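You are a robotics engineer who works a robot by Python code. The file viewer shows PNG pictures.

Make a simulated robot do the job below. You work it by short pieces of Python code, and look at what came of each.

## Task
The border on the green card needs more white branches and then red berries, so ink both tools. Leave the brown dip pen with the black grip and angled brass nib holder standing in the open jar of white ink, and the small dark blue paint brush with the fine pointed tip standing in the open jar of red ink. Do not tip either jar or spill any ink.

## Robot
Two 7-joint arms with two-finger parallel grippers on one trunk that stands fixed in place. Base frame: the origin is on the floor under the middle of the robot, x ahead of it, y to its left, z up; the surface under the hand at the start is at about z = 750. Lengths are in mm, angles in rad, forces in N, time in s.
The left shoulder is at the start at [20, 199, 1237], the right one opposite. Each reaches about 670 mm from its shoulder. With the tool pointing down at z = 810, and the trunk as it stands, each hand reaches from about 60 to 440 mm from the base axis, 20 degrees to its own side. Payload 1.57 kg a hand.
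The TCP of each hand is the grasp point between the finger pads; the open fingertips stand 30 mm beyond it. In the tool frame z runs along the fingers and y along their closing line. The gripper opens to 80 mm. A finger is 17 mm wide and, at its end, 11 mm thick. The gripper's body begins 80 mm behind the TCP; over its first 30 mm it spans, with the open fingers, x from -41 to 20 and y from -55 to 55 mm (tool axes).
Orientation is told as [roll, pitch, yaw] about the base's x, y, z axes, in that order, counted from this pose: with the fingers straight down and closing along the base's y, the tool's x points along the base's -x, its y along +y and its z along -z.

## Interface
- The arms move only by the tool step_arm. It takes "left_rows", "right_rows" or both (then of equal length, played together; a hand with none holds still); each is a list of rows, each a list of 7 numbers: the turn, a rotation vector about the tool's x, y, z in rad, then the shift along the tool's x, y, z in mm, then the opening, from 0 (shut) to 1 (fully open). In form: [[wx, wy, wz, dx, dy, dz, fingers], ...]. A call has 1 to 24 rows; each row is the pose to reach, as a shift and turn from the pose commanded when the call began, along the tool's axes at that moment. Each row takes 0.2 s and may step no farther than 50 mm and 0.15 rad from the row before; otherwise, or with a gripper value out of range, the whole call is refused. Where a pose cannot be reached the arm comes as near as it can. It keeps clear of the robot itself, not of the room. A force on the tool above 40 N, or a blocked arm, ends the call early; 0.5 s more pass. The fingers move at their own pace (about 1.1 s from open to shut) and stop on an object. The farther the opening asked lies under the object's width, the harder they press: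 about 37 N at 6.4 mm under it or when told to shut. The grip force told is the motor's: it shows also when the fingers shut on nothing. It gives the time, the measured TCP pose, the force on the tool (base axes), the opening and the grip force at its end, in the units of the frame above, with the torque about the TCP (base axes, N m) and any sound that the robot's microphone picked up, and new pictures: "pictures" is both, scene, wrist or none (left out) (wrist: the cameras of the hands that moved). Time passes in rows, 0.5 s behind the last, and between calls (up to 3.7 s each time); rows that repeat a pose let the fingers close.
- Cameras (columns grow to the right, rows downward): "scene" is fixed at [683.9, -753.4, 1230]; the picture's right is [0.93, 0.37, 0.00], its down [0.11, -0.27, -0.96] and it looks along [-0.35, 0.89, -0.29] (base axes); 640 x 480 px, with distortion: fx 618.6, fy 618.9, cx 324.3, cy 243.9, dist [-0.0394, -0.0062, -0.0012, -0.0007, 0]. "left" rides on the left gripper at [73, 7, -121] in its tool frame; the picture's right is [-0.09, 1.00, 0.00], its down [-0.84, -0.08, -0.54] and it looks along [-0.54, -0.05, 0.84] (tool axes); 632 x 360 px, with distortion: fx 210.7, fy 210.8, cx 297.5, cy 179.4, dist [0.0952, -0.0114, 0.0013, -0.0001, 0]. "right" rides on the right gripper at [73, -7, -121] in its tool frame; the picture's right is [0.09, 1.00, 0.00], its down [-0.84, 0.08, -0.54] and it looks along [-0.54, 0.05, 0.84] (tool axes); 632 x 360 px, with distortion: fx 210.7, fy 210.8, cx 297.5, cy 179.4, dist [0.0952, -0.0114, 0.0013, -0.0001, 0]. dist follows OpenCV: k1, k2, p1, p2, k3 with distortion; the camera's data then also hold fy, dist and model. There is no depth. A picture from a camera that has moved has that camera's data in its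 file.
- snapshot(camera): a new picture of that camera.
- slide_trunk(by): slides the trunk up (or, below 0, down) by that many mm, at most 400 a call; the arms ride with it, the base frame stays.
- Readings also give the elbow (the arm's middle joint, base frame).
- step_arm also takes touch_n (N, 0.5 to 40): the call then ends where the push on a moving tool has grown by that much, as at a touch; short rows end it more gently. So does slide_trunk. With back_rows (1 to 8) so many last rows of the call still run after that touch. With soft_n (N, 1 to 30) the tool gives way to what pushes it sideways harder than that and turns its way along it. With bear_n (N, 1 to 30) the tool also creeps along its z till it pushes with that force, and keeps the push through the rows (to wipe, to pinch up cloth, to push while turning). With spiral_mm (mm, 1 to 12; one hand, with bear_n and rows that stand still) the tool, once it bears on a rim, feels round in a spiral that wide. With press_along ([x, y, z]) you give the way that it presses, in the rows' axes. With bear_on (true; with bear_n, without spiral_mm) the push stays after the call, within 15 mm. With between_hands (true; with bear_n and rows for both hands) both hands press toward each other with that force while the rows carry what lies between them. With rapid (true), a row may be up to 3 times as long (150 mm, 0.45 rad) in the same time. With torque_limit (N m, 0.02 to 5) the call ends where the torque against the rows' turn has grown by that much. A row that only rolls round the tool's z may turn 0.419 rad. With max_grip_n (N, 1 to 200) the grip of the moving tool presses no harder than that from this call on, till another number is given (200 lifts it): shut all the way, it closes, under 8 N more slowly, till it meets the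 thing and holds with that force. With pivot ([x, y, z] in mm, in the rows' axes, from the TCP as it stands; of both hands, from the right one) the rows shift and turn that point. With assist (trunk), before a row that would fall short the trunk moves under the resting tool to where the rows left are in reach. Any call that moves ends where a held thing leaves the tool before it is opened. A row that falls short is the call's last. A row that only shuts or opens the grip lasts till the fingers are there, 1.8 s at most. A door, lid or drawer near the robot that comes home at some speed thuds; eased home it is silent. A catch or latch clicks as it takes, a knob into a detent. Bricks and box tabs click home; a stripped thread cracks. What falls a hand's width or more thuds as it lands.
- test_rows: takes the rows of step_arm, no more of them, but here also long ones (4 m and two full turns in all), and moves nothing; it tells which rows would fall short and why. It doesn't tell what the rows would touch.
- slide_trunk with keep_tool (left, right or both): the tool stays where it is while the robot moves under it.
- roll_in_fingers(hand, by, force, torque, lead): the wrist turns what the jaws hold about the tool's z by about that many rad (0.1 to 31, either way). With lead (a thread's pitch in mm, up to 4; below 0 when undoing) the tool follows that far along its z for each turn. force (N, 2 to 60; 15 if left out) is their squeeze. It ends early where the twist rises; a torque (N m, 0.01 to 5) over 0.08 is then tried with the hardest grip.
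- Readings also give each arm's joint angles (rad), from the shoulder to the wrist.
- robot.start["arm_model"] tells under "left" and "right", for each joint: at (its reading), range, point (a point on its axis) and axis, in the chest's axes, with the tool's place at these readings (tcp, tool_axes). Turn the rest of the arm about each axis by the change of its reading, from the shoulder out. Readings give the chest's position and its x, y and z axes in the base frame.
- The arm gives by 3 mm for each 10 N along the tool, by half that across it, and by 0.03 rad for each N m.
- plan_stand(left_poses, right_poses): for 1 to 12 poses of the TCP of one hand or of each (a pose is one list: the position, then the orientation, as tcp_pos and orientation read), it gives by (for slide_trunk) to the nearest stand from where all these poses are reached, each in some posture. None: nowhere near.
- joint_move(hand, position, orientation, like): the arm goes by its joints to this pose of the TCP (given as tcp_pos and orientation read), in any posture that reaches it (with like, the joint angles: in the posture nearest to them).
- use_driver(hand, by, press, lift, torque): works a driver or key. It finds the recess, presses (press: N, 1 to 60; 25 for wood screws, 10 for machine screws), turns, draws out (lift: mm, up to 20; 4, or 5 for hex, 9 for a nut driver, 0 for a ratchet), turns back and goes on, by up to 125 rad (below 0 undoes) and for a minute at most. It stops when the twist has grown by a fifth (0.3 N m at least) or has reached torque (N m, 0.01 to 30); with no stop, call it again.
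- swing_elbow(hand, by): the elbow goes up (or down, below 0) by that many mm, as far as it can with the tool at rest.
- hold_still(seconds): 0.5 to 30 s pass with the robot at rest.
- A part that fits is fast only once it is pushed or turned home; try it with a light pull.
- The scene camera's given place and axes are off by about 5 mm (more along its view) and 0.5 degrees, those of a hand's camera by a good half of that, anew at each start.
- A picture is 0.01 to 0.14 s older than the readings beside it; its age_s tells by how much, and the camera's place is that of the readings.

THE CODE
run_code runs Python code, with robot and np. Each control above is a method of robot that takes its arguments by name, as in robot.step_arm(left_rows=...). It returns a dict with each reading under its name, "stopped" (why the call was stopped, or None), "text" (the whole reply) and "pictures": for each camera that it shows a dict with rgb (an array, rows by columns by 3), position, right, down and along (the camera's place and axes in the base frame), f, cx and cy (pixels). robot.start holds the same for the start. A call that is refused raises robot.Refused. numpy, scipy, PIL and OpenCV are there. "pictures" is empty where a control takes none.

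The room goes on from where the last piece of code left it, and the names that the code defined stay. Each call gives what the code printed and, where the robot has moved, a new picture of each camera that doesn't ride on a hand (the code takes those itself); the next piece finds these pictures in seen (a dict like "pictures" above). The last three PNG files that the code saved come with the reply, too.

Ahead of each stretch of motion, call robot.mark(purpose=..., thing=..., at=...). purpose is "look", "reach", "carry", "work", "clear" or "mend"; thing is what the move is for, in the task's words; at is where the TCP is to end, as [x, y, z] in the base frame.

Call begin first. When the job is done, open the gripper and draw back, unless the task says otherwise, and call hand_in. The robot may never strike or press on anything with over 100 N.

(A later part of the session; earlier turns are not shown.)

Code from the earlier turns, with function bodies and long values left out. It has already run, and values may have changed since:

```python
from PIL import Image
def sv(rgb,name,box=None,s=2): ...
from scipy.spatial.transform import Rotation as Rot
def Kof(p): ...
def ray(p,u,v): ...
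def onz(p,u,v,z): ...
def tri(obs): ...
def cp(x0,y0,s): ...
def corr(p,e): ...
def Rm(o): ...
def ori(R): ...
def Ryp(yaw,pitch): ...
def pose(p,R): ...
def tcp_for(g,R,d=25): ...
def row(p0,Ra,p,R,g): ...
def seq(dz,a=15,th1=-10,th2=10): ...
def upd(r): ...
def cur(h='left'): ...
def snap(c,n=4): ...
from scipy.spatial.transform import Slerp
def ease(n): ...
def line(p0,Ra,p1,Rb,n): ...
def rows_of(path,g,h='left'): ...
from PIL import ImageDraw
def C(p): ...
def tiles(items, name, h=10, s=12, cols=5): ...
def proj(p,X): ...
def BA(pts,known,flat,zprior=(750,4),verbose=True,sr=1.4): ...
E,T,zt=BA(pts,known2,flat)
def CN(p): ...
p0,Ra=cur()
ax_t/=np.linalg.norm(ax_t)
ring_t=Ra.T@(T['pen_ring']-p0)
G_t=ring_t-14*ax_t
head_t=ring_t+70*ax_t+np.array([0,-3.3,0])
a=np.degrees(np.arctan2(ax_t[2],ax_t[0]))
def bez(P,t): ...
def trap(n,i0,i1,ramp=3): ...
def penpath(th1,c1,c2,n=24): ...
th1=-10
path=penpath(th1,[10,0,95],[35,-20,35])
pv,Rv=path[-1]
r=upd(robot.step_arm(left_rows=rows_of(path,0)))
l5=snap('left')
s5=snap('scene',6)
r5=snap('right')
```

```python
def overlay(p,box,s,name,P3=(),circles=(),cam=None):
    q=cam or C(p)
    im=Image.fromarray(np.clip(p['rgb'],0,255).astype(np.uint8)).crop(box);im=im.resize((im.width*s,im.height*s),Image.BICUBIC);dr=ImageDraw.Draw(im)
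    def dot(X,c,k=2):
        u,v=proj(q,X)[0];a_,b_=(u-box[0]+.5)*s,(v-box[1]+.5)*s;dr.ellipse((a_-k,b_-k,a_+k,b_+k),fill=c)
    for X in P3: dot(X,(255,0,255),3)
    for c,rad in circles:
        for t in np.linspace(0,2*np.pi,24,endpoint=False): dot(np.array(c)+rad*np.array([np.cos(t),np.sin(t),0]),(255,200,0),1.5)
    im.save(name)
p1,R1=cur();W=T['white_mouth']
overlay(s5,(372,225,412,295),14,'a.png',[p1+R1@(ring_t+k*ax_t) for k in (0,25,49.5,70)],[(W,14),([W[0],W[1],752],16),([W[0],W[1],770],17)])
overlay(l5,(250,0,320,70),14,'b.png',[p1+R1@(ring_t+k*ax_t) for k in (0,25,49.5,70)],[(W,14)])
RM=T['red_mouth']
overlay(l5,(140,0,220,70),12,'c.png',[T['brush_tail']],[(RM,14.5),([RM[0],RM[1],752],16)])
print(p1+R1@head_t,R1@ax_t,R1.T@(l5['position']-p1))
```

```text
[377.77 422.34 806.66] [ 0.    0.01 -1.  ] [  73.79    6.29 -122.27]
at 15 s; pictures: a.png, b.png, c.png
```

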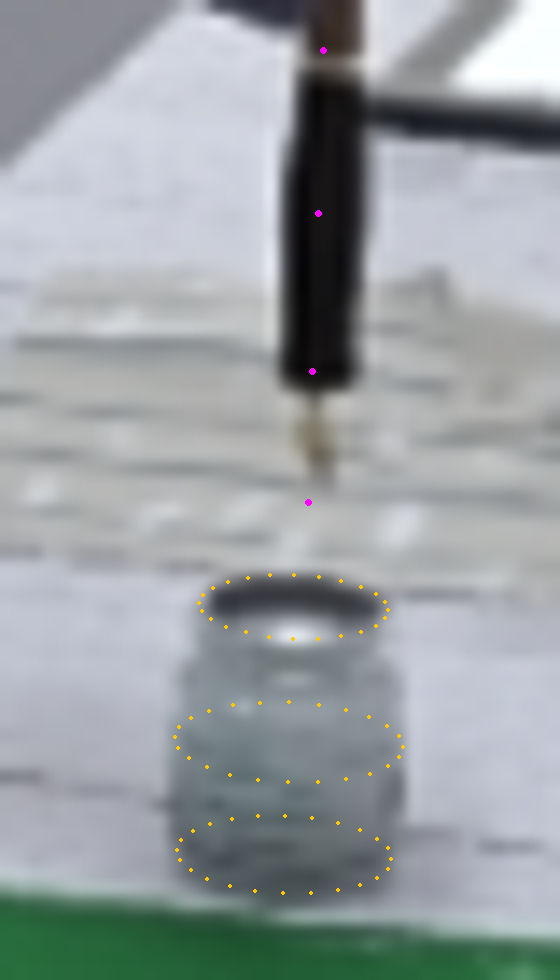

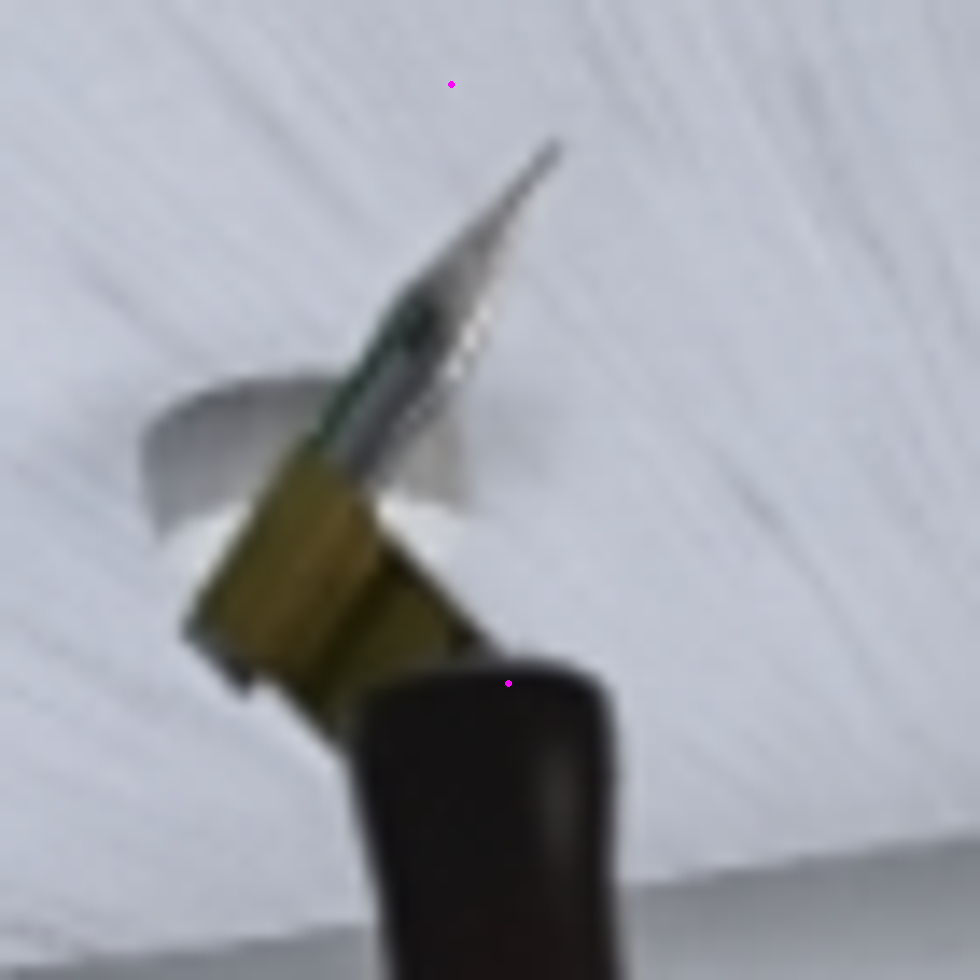

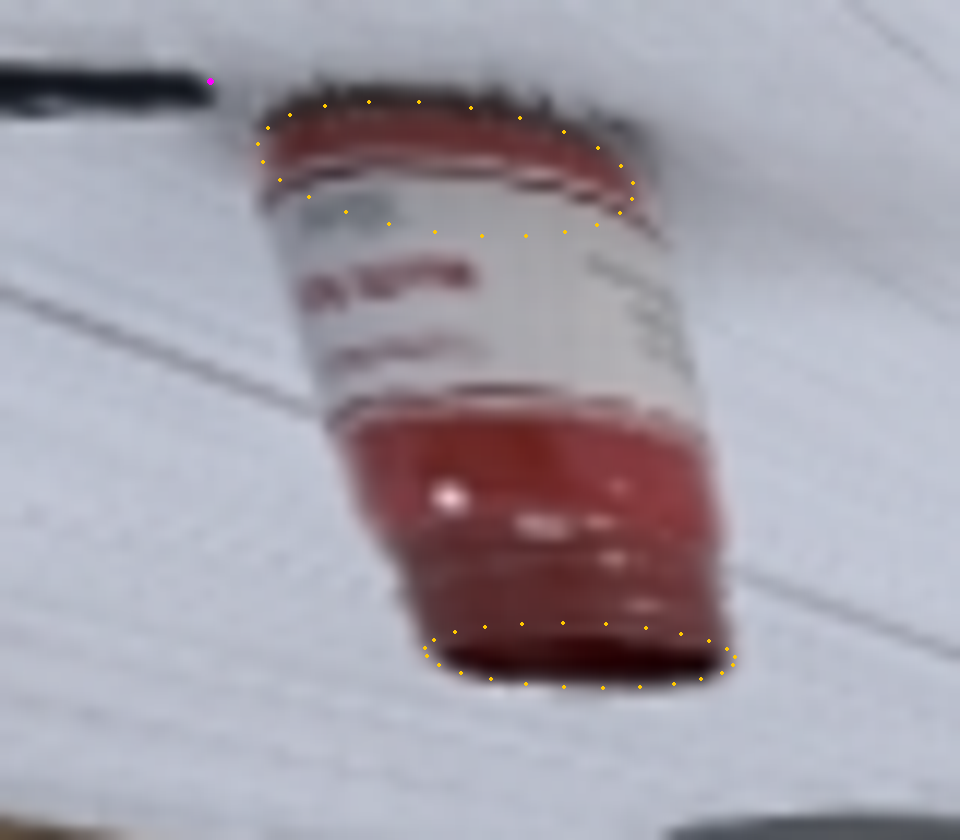

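```python
tg=p1+[-1.2,0,-18]
lr=rows_of(line(p1,R1,tg,R1,5),0);t=robot.test_rows(left_rows=lr)['text'];print(t)
assert t.startswith('every')
robot.mark(purpose='carry',thing='brown dip pen',at=tg.tolist())
r=upd(robot.step_arm(left_rows=lr,touch_n=2));print(r['text'])
l6=snap('left');s6=snap('scene',6)
p1,R1=cur()
overlay(s6,(372,225,412,295),14,'a.png',[p1+R1@(ring_t+k*ax_t) for k in (0,25,49.5,70)],[(W,14)])
overlay(l6,(245,0,320,65),14,'b.png',[p1+R1@(ring_t+k*ax_t) for k in (0,25,49.5,70)],[(W,14)])
print(p1+R1@head_t,R1@ax_t,R1.T@(l6['position']-p1))
```

```text
every row is in reach
t: 16.1
left_tcp_pos: [349.9, 431.2, 879.0]
left_orientation: [0.025, -1.339, -0.199]
left_ft_force: [0.5, 0.3, 0.7]
left_torque: [0.02, 0.01, -0.03]
left_finger_gap: 7.5
left_gripper_force: 27.2
left_joint angles: [2.149, 2.126, -2.339, 1.848, 2.52, -0.309, -1.374]
left_elbow: [-62.7, 411.3, 971.3]
right_tcp_pos: [377.1, -100.4, 917.9]
right_orientation: [-0.002, 0.002, -0.172]
right_ft_force: [1.4, 0.2, -0.6]
right_torque: [0.01, 0.02, 0.0]
right_finger_gap: 80.1
right_gripper_force: 0.1
right_joint angles: [1.618, 0.414, -1.311, 1.457, -1.559, 1.855, -1.922]
right_elbow: [247.6, -272.8, 1066.1]
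left joints allow a turn about the tool's z of: [2.094, -4.538]
trunk travel left (down, up): [-422.0, 818.0]
chest position: [-0.2, -0.2, 1046.8]
chest axes: [[1.0, 0.0, 0.0], [0.0, 1.0, 0.0], [0.0, 0.0, 1.0]]
[375.36 423.89 787.66] [ 0.    0.01 -1.  ] [  71.87    5.26 -120.71]
at 16 s; pictures: scene, a.png, b.png
```

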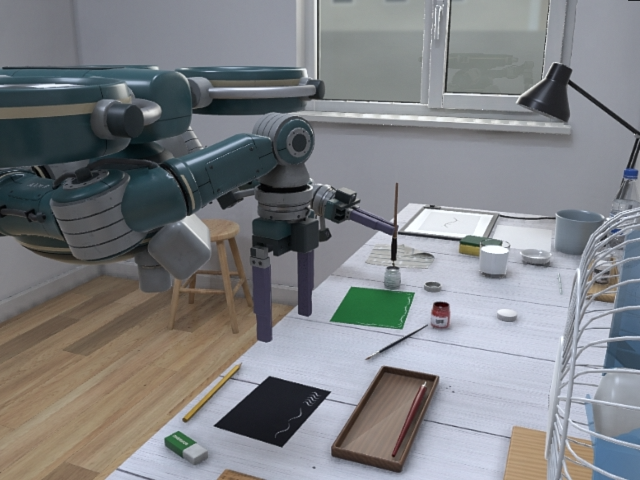

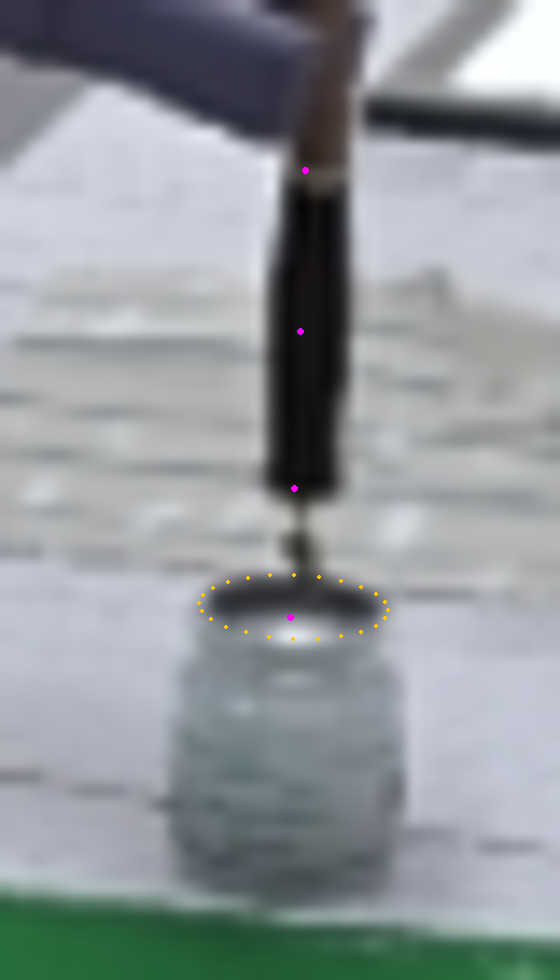

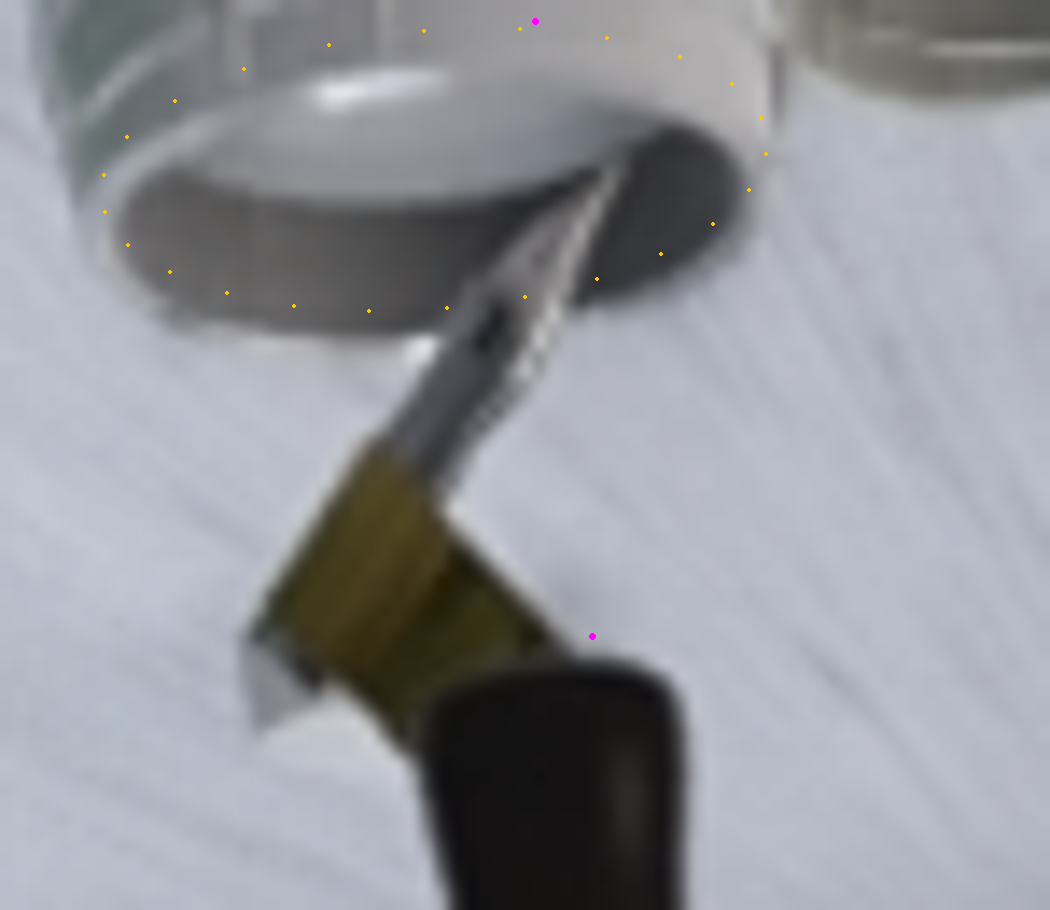

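```python
Z6=cp(245,0,14);q=C(l6)
fw=R1[:,2].copy();fw[2]=0;fw/=np.linalg.norm(fw);sd=np.cross([0,0,1],fw)
def onpl(q,uv,X0,nrm):
    o,dd=ray(q,*uv);return o+dd*((X0-o)@nrm)/(dd@nrm)
M=onpl(q,Z6(428,205),W,fw);print('mouth',M)
for nm,px,off in [('in L',(110,230),0),('in R',(746,180),0),('tip',(630,142),2),('heel',(250,635),1),('gl',(420,730),0),('gr',(685,715),0)]:
    X=onpl(q,Z6(*px),W+off*fw,fw)-M;print(nm,round(X@sd,1),round(X[2],1))
for px in [(420,78),(440,335)]: print('near/far',(onz(q,*Z6(*px),M[2])-M)@fw)
print('ink level',onpl(q,Z6(425,203),W+12.5*fw,fw)-M)
ZS=cp(372,225,14);qs=C(s6)
for nm,px,off in [('mouth',(294,606),0),('gripend',(303,495),3.3),('ring',(317,181),3.3),('flange',(299,548),-5),('jarL',(169,780),0),('jarR',(404,785),0)]:
    X=onpl(qs,ZS(*px),W+off*sd,sd)-W;print(nm,round(X@fw,1),round(X[2],1))
```

```text
mouth [377.68 421.35 792.1 ]
in L -13.6 -0.4
in R 13.5 0.5
tip 8.7 -1.8
heel -10.2 13.8
gl -3.0 18.2
gr 9.0 18.8
near/far -11.944341021209508
near/far 15.052325627673856
ink level [12.12 -3.28 -4.02]
mouth 0.0 0.1
gripend -0.7 16.5
ring -0.4 65.2
flange 2.7 11.3
jarL -19.5 -31.5
jarR 19.0 -24.5
at 16 s; pictures: none, as the robot has not moved
```

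```python
p1,R1=cur();A_t=ring_t+68.5*ax_t;A0=p1+R1@A_t
rel0=np.array([-0.8,3.0,-2.5])
dep=np.array([5,9,13.5,18,22,25,27.5,29.5,31,32.2,33.2,34.1,34.9,35.5,36])
u=np.array([0,0,0,0,.03,.12,.25,.4,.55,.7,.83,.93,.98,1,1])
path=[]
for D_,w in zip(dep,u):
    th=np.radians(23)*w;fr=-0.8+(4.0+0.8)*w
    fA=fr-D_*np.tan(th);sA=3.3-0.8*w
    R=Rot.from_rotvec(sd*th).as_matrix()@R1
    A=A0+fw*(fA-rel0[0])+sd*(sA-rel0[1])+np.array([0,0,-D_-rel0[2]])
    path.append((A-R@A_t,R))
print([p.round(0).tolist() for p,R in path],path[-1][1]@ax_t,min((p+R@[100,0,-121])[2] for p,R in path))
lr=rows_of(path,0);t=robot.test_rows(left_rows=lr)['text'];print(t)
assert t.startswith('every')
robot.mark(purpose='carry',thing='brown dip pen',at=path[-1][0].tolist())
r=upd(robot.step_arm(left_rows=lr,touch_n=2));print(r['text'])
l7=snap('left');s7=snap('scene',6)
p1,R1=cur()
overlay(s7,(367,225,427,295),14,'a.png',[p1+R1@(ring_t+k*ax_t) for k in (0,25,49.5,68.5)],[(W,14)])
overlay(l7,(235,0,335,110),10,'b.png',[p1+R1@(ring_t+k*ax_t) for k in (0,25,49.5,68.5)],[(W,14)])
print(p1+R1@A_t,R1@ax_t,R1.T@(l7['position']-p1))
```

```text
[[350.0, 431.0, 876.0], [350.0, 431.0, 872.0], [350.0, 431.0, 868.0], [350.0, 431.0, 864.0], [351.0, 431.0, 860.0], [354.0, 431.0, 858.0], [357.0, 430.0, 856.0], [362.0, 429.0, 855.0], [366.0, 428.0, 854.0], [370.0, 427.0, 853.0], [373.0, 427.0, 852.0], [375.0, 426.0, 851.0], [376.0, 426.0, 850.0], [376.0, 426.0, 849.0], [376.0, 426.0, 849.0]] [-0.38  0.07 -0.92] 791.9731016755425
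every row is in reach
t: 19.3
left_tcp_pos: [376.3, 425.2, 849.6]
left_orientation: [-0.001, -0.938, -0.173]
left_ft_force: [-0.7, 0.3, 0.4]
left_torque: [-0.01, 0.01, 0.01]
left_finger_gap: 7.5
left_gripper_force: 27.1
left_joint angles: [1.258, 1.758, -1.62, 1.803, 1.908, -0.295, -0.424]
left_elbow: [6.6, 439.3, 1050.6]
right_tcp_pos: [377.2, -100.4, 918.0]
right_orientation: [-0.002, 0.002, -0.172]
right_ft_force: [0.2, 0.7, -0.3]
right_torque: [-0.03, 0.02, -0.01]
right_finger_gap: 80.1
right_gripper_force: 0.1
right_joint angles: [1.618, 0.414, -1.311, 1.456, -1.557, 1.855, -1.922]
right_elbow: [247.6, -272.8, 1066.1]
left joints allow a turn about the tool's z of: [2.618, -4.014]
trunk travel left (down, up): [-422.0, 818.0]
chest position: [-0.2, -0.2, 1046.5]
chest axes: [[1.0, 0.0, 0.0], [0.0, 1.0, 0.0], [0.0, 0.0, 1.0]]
[365.63 427.02 756.62] [-0.38  0.07 -0.92] [  74.15    7.54 -120.39]
at 19 s; pictures: scene, a.png, b.png
```

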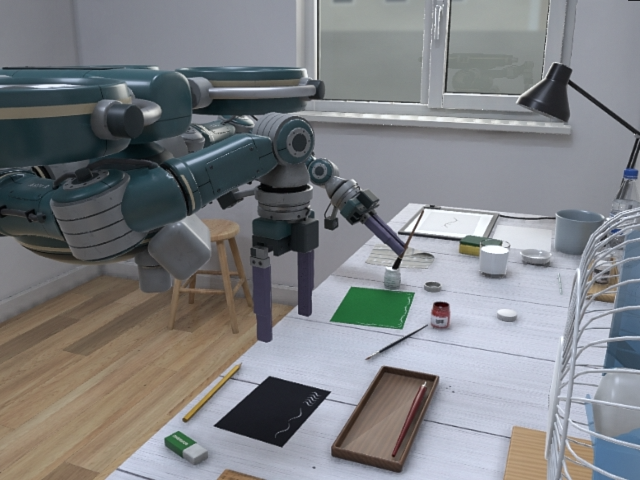

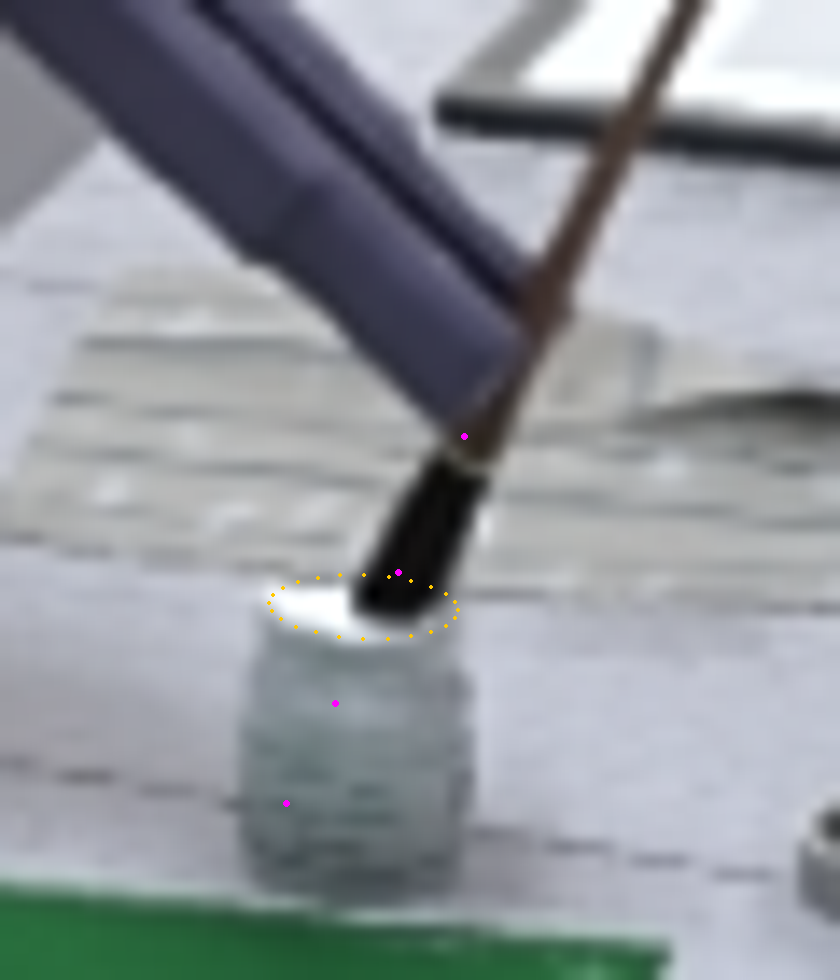

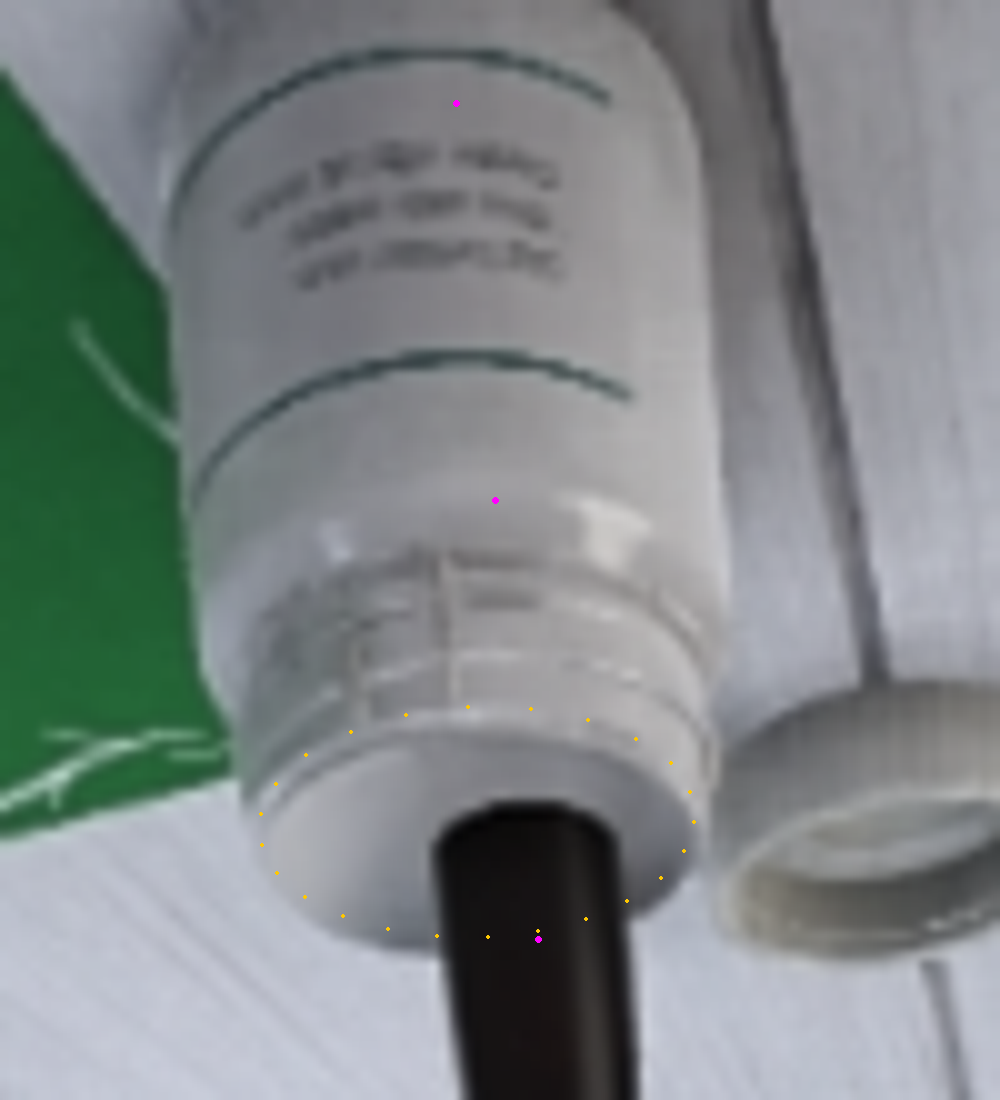

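```python
robot.mark(purpose='clear',thing='brown dip pen',at=cur()[0].tolist())
r=upd(robot.step_arm(left_rows=[[0,0,0,0,0,0,0.4]]));print(r['text'])
l8=snap('left');s8=snap('scene',6)
overlay(s8,(357,195,447,300),10,'a.png',[],[(W,14)])
overlay(l8,(200,0,400,270),4,'b.png',[],[(W,14)])
```

```text
t: 20.3
left_tcp_pos: [376.3, 425.3, 849.8]
left_orientation: [-0.001, -0.938, -0.173]
left_ft_force: [0.0, 0.4, 0.1]
left_mean force: [-0.05, -0.16, -0.39]
left_torque: [0.03, -0.01, 0.03]
left_finger_gap: 32.0
left_gripper_force: 0.1
left_joint angles: [1.255, 1.758, -1.616, 1.805, 1.897, -0.293, -0.412]
left_elbow: [6.6, 439.3, 1050.6]
right_tcp_pos: [377.2, -100.4, 917.9]
right_orientation: [-0.002, 0.002, -0.172]
right_ft_force: [-0.1, 0.4, -1.1]
right_mean force: [-0.34, 0.31, -0.15]
right_torque: [0.01, 0.03, 0.02]
right_finger_gap: 80.1
right_gripper_force: 0.1
right_joint angles: [1.618, 0.414, -1.311, 1.456, -1.557, 1.855, -1.922]
right_elbow: [247.6, -272.8, 1066.1]
left joints allow a turn about the tool's z of: [2.618, -4.014]
trunk travel left (down, up): [-422.0, 818.0]
chest position: [-0.2, -0.2, 1046.5]
chest axes: [[1.0, 0.0, 0.0], [0.0, 1.0, 0.0], [0.0, 0.0, 1.0]]
at 20 s; pictures: scene, a.png, b.png
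```

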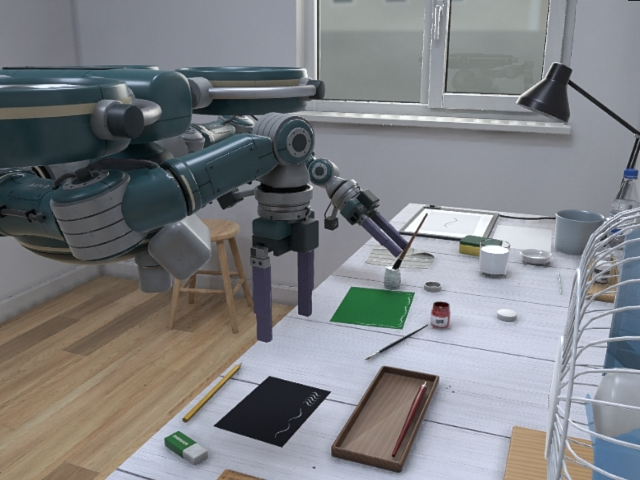

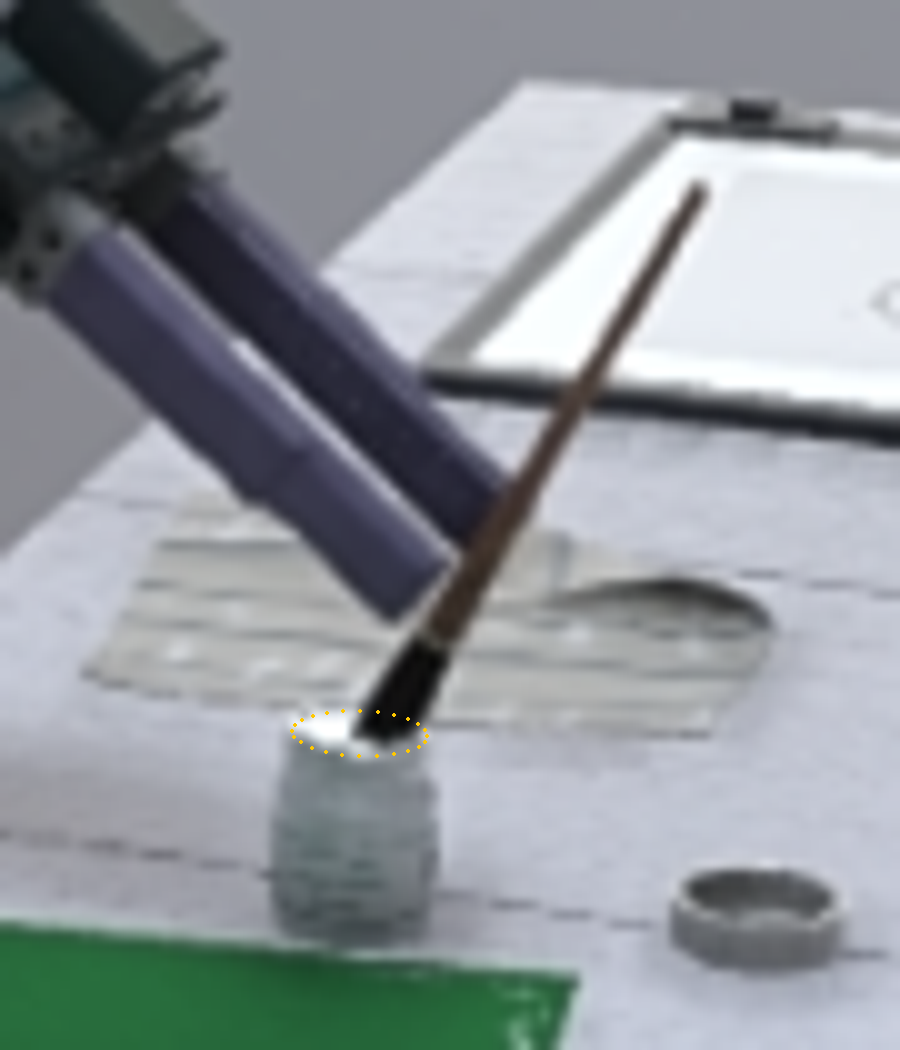

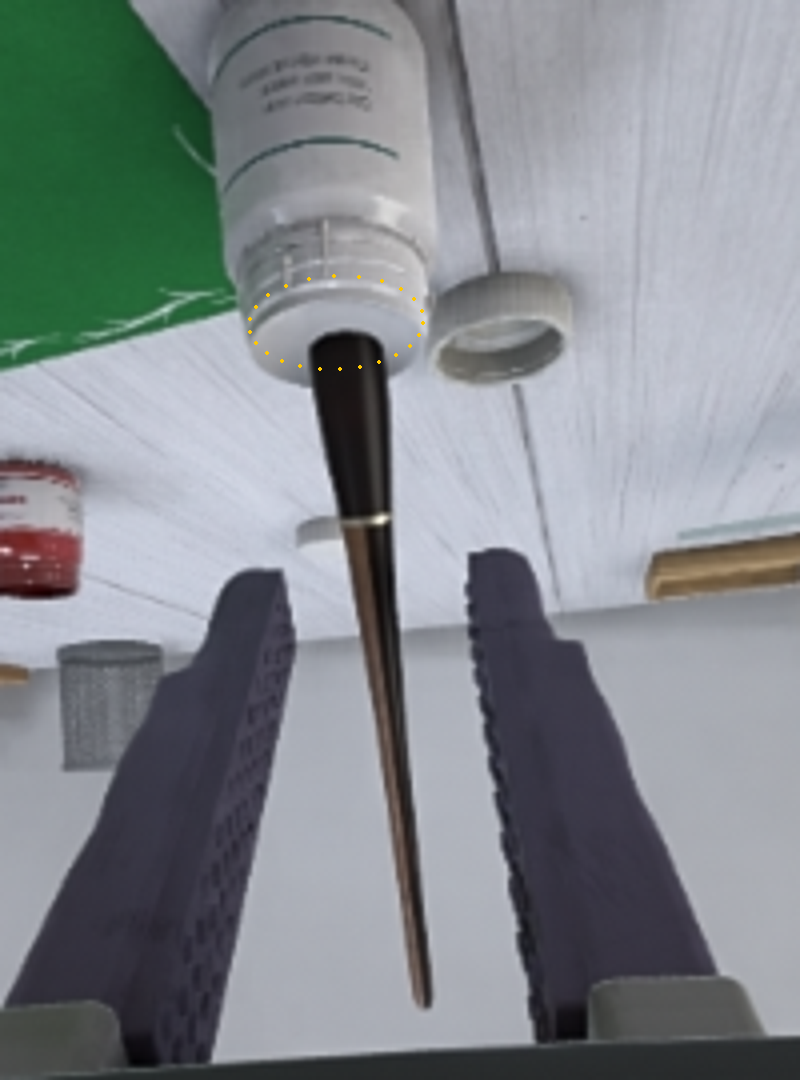

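```python
ptail=tri([(C(s8),*cp(357,195,10)(700,185)),(C(l8),*cp(200,0,4)(424,1005))]);print(ptail);ptail=ptail[0]
penpts=np.linspace(W+[6,0,0],ptail,30)
def handpts(p,R):
    L=[[x,y,z] for x in(-9,9) for y in(-30,0,30) for z in(30,0,-40,-70)]+[[x,y,z] for x in(-45,20) for y in(-60,0,60) for z in(-80,-120,-200)]+[[100,y,z] for y in(-20,30) for z in(-105,-150)]
    return p+np.array(L)@R.T
def clear(path,pts_): return min(np.linalg.norm(handpts(p,R)[:,None]-pts_[None],axis=2).min() for p,R in path)
db=T['brush_tail']-T['brush_tip'];print(np.linalg.norm(db));db/=np.linalg.norm(db)
gb=T['brush_tip']+80*db;Rb=Ryp(np.degrees(np.arctan2(db[1],db[0])),0);preb=np.array([gb[0],gb[1],815.]);print(gb,ori(Rb))
p1,R1=cur();n=20;sl=Slerp([0,1],Rot.from_matrix([R1,Rb]))
for c1 in ([-45,-10,45],[-30,-30,40],[-20,-50,35]):
    path=[(bez([p1,p1+c1,preb+[-10,30,70],preb],t),sl(min(u,1)).as_matrix()) for t,u in zip(trap(n,0,n,3),trap(n,2,n-1,3))]
    print(c1,[round(clear([x],penpts)) for x in path],robot.test_rows(left_rows=rows_of(path,.4))['text'])
    for th2 in (0,10,25):
        Rf=Ryp(th2,-62);pf=RM+[0,0,-36]-12*np.array([np.cos(np.radians(th2)),np.sin(np.radians(th2)),0])-Rf@[80,0,27.5]
        print('  ',th2,robot.test_rows(left_rows=rows_of(path[1::2]+[(preb-[0,0,35],Rb),(preb+[0,0,20],Rb),(pf-55*Rf[:,0],Rf),(pf,Rf),(pf-80*Rf[:,2],Rf)],.4))['text'])
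```

```text
(array([444.54, 413.51, 918.21]), [array([-0. , -0.1]), array([-0.1, -0.3])])
184.97873014377694
[453.  163.3 752.8] [0.   0.   1.22]
[-45, -10, 45] [4, 10, 17, 20, 18, 22, 32, 47, 64, 84, 104, 115, 125, 137, 150, 163, 174, 183, 188, 190] every row is in reach
   0 every row is in reach
   10 every row is in reach
   25 every row is in reach
[-30, -30, 40] [4, 9, 17, 12, 13, 23, 37, 54, 72, 91, 107, 116, 127, 139, 152, 164, 175, 184, 188, 190] every row is in reach
   0 every row is in reach
   10 every row is in reach
   25 every row is in reach
[-20, -50, 35] [3, 10, 12, 6, 15, 29, 45, 62, 80, 98, 109, 119, 130, 142, 153, 165, 175, 184, 188, 190] every row is in reach
   0 every row is in reach
   10 every row is in reach
   25 every row is in reach
at 20 s; pictures: scene
```

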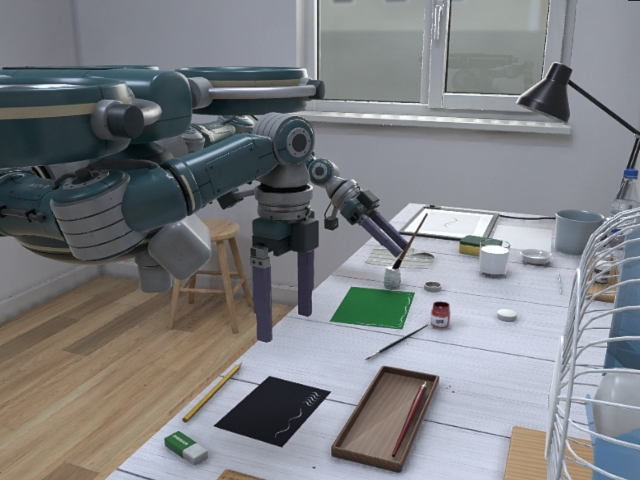

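```python
p1,R1=cur();pc=p1-32*R1[:,2]
def reachpath(p,R,n=18):
    sl=Slerp([0,1],Rot.from_matrix([R,Rb]))
    return [(bez([p,p+[-10,-50,10],preb+[-10,30,60],preb],t),sl(min(u,1)).as_matrix()) for t,u in zip(trap(n,0,n,3),trap(n,1,n-1,3))]
path=reachpath(pc,R1);print([round(clear([x],penpts)) for x in path])
t=robot.test_rows(left_rows=rows_of([(pc,R1)]+path,.4))['text'];print(t)
assert t.startswith('every') and clear(path,penpts)>25
robot.mark(purpose='clear',thing='brown dip pen',at=pc.tolist())
r=upd(robot.step_arm(left_rows=rows_of(line(p1,R1,pc,R1,3),.4)));assert not r['stopped']
path=reachpath(*cur());lr=rows_of(path,np.linspace(.4,.24,len(path)))
t=robot.test_rows(left_rows=lr)['text'];print(t);assert t.startswith('every')
robot.mark(purpose='reach',thing='small dark blue paint brush',at=preb.tolist())
r=upd(robot.step_arm(left_rows=lr));print(r['text'])
l9=snap('left');s9=snap('scene',6);r9=snap('right')
overlay(l9,(0,0,632,360),2,'a.png',[T['brush_tip'],T['brush_fer'],T['brush_tail'],gb,T['card1'],T['card2']],[(RM,14),(W,14)])
overlay(s9,(340,200,470,370),6,'b.png',[],[(W,14)])
```

```text
[33, 34, 33, 28, 31, 41, 57, 76, 97, 112, 122, 134, 148, 161, 173, 183, 188, 190]
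every row is in reach
every row is in reach
t: 25.6
left_tcp_pos: [452.8, 163.7, 815.7]
left_orientation: [-0.001, -0.002, 1.222]
left_ft_force: [-0.3, 0.3, -0.4]
left_torque: [-0.03, -0.02, 0.01]
left_finger_gap: 19.5
left_gripper_force: 0.0
left_joint angles: [1.323, 0.328, -1.115, 0.942, 1.157, -1.721, 1.749]
left_elbow: [249.6, 253.1, 1005.6]
right_tcp_pos: [377.2, -100.4, 917.9]
right_orientation: [-0.001, 0.002, -0.171]
right_ft_force: [-0.5, 0.9, 0.7]
right_torque: [0.0, -0.01, -0.01]
right_finger_gap: 80.1
right_gripper_force: 0.1
right_joint angles: [1.616, 0.415, -1.311, 1.457, -1.559, 1.852, -1.922]
right_elbow: [243.8, -270.6, 1065.9]
left joints allow a turn about the tool's z of: [4.712, -1.396]
trunk travel left (down, up): [-422.0, 818.0]
chest position: [0.8, 0.4, 1048.8]
chest axes: [[1.0, 0.0, 0.0], [0.0, 1.0, 0.0], [0.0, 0.0, 1.0]]
at 26 s; pictures: scene, a.png, b.png
```

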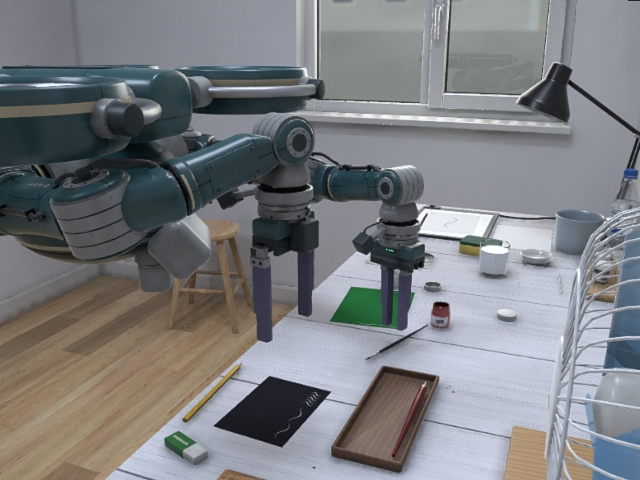

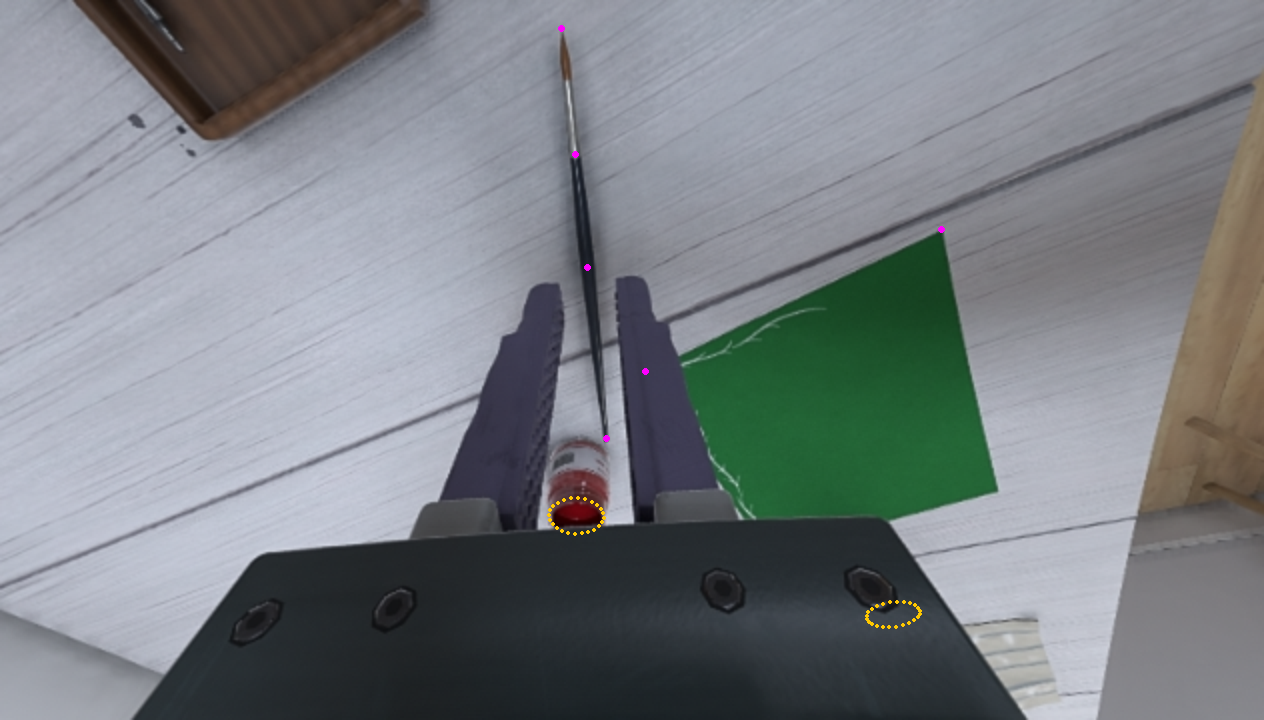

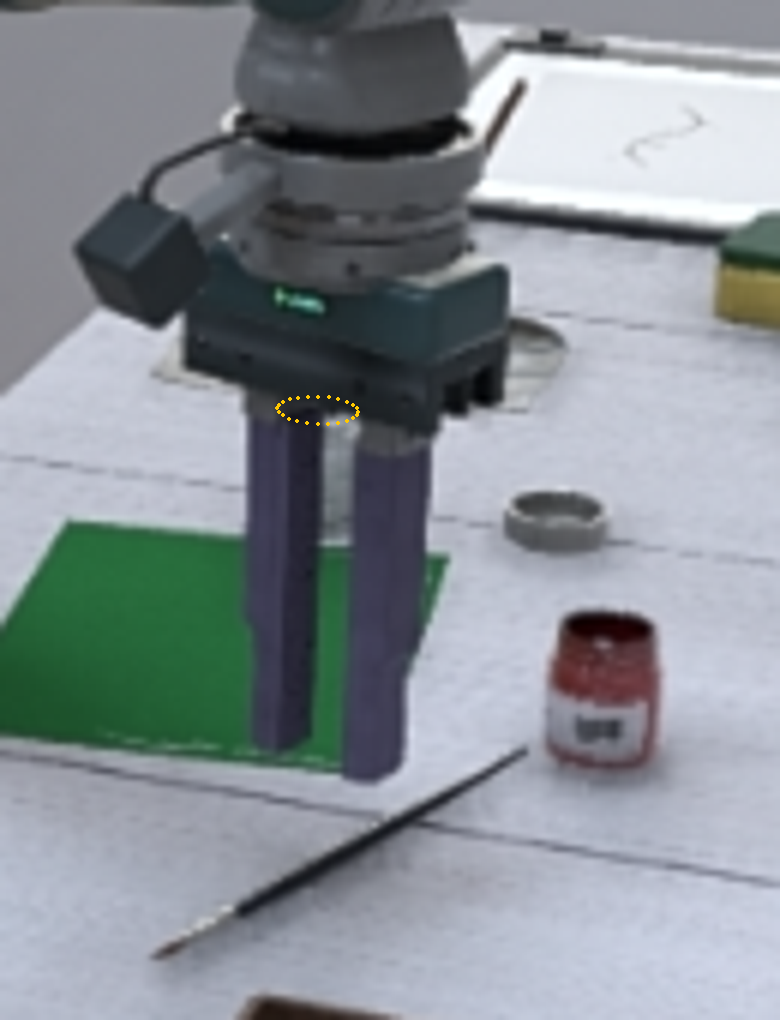

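```python
from scipy.ndimage import map_coordinates
q=C(l9);latb=np.cross(db,[0,0,1]);gray=l9['rgb'].mean(2)
for s_ in range(40,110,6):
    o=np.arange(-6,6.01,.1);uv=proj(q,T['brush_tip']+s_*db+o[:,None]*latb);v=map_coordinates(gray,[uv[:,1],uv[:,0]],order=1)
    k=np.where(v<(v.min()+min(v[0],v[-1]))/2)[0];print(s_,round(o[k[-1]]-o[k[0]],1),round((o[k[-1]]+o[k[0]])/2,1),end=' | ')
gb=T['brush_tip']+74*db;tg=np.array([gb[0],gb[1],780.9])
p1,R1=cur()
zs=[811,806,801,796,791.5,787.5,784.5,782.8,781.7,780.9]
path=[(np.array([*(p1+(tg-p1)*min(1,(i+1)/6))[:2],z]),R1) for i,z in enumerate(zs)]
robot.mark(purpose='reach',thing='small dark blue paint brush',at=tg.tolist())
r=upd(robot.step_arm(left_rows=rows_of(path,.24),touch_n=2));print(r['text'])
l10=snap('left');s10=snap('scene',6)
overlay(l10,(200,0,400,270),4,'a.png',[T['brush_tip'],T['brush_fer'],T['brush_tail'],gb],[(RM,14)])
overlay(s10,(360,310,430,365),14,'b.png',[])
print(l10['R'].T@(l10['position']-l10['tcp']))
```

```text
40 4.2 -0.1 | 46 4.5 -0.1 | 52 5.3 -0.1 | 58 5.8 -0.0 | 64 5.8 -0.0 | 70 5.9 -0.1 | 76 6.1 -0.2 | 82 6.2 -0.2 | 88 6.2 -0.1 | 94 5.9 -0.1 | 100 5.5 -0.2 | 106 5.5 -0.2 | t: 27.9
left_tcp_pos: [449.4, 157.9, 781.5]
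left_orientation: [-0.003, -0.002, 1.222]
left_ft_force: [0.3, 0.8, -1.1]
left_torque: [0.01, -0.03, 0.01]
left_finger_gap: 19.5
left_gripper_force: 0.0
left_joint angles: [1.253, 0.307, -1.127, 0.922, 1.122, -1.646, 1.751]
left_elbow: [247.6, 251.3, 985.0]
right_tcp_pos: [377.2, -100.4, 917.9]
right_orientation: [0.0, 0.001, -0.17]
right_ft_force: [1.5, -1.1, -0.2]
right_torque: [0.01, -0.03, 0.01]
right_finger_gap: 80.1
right_gripper_force: 0.0
right_joint angles: [1.616, 0.415, -1.311, 1.457, -1.559, 1.852, -1.922]
right_elbow: [243.8, -270.6, 1065.9]
left joints allow a turn about the tool's z of: [4.712, -1.396]
trunk travel left (down, up): [-422.0, 818.0]
chest position: [0.8, 0.4, 1048.8]
chest axes: [[1.0, 0.0, 0.0], [0.0, 1.0, 0.0], [0.0, 0.0, 1.0]]
[  73.7     6.91 -119.47]
at 28 s; pictures: scene, a.png, b.png
```

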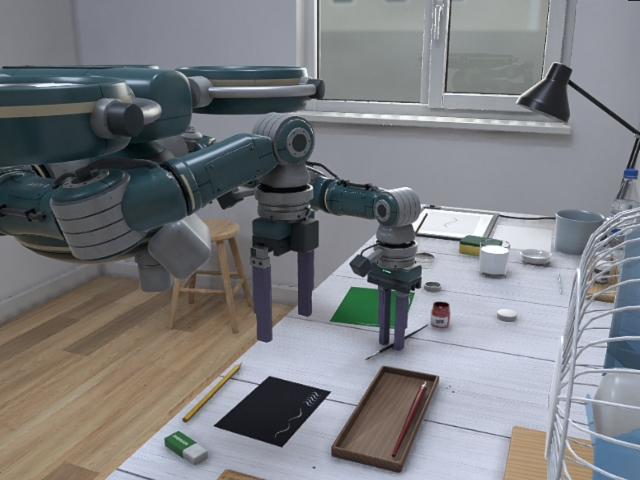

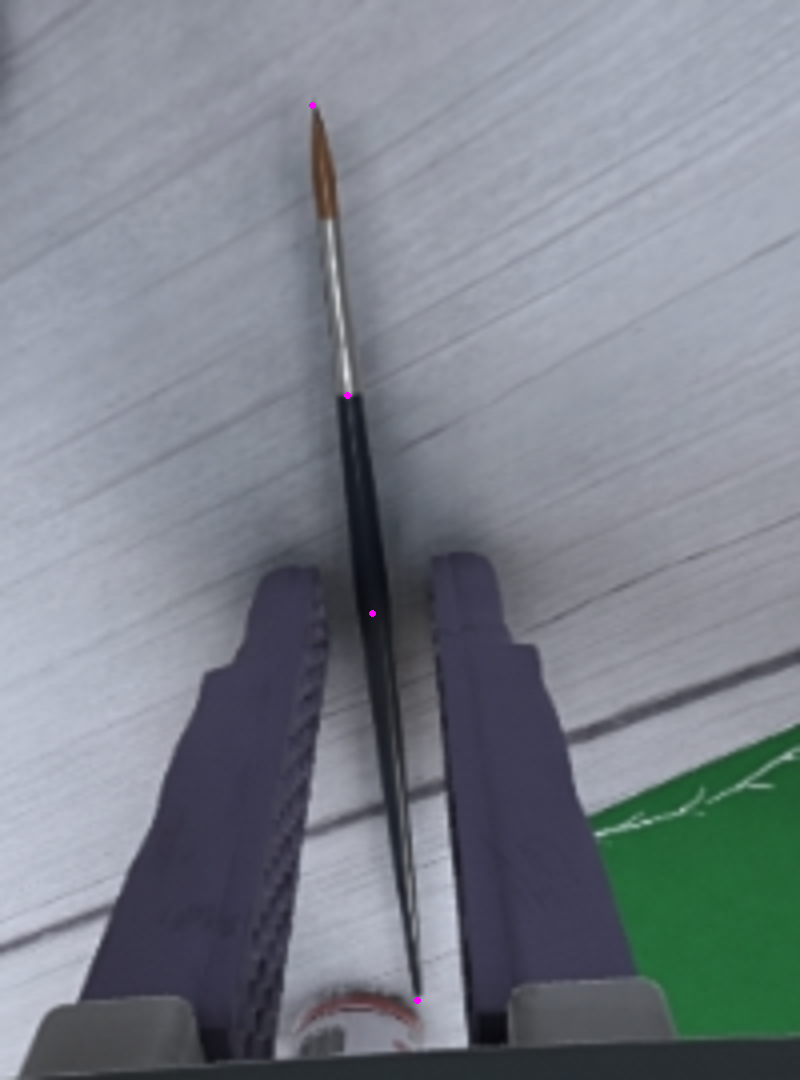

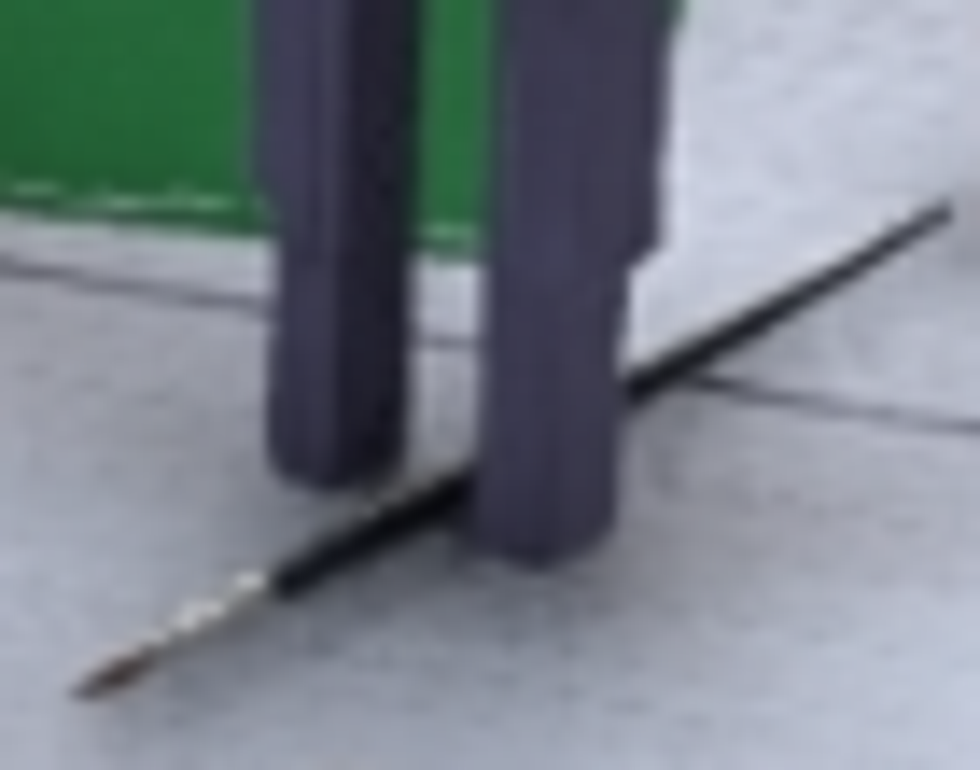

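```python
r=upd(robot.step_arm(left_rows=[[0,0,0,0,0,0,0]],max_grip_n=20));print(r['text'])
l11=snap('left')
overlay(l11,(200,0,400,270),4,'a.png',[T['brush_tip'],T['brush_fer'],T['brush_tail'],gb],[(RM,14)])
p0,Ra=cur();tip_t=Ra.T@(T['brush_tip']-p0);bx_t=-Ra.T@db;print(tip_t,bx_t)
```

```text
t: 29.5
left_tcp_pos: [449.4, 158.0, 781.3]
left_orientation: [-0.001, -0.002, 1.222]
left_ft_force: [-0.1, -0.6, -0.3]
left_mean force: [-0.04, -0.06, -0.21]
left_torque: [0.02, 0.01, 0.0]
left_finger_gap: 5.2
left_gripper_force: 19.4
left_joint angles: [1.251, 0.307, -1.127, 0.922, 1.122, -1.646, 1.751]
left_elbow: [246.2, 248.8, 986.3]
right_tcp_pos: [377.2, -100.4, 917.9]
right_orientation: [0.0, 0.001, -0.17]
right_ft_force: [0.4, 0.5, -0.3]
right_mean force: [-0.06, -0.29, -0.11]
right_torque: [0.0, 0.0, 0.0]
right_finger_gap: 80.1
right_gripper_force: 0.0
right_joint angles: [1.616, 0.415, -1.311, 1.457, -1.559, 1.852, -1.922]
right_elbow: [243.8, -270.6, 1065.9]
left joints allow a turn about the tool's z of: [4.712, -1.396]
trunk travel left (down, up): [-422.0, 818.0]
chest position: [0.8, 0.4, 1048.8]
chest axes: [[1.0, 0.0, 0.0], [0.0, 1.0, 0.0], [0.0, 0.0, 1.0]]
[73.84 -1.45 26.96] [ 1.    0.   -0.02]
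at 30 s; pictures: scene, a.png
```

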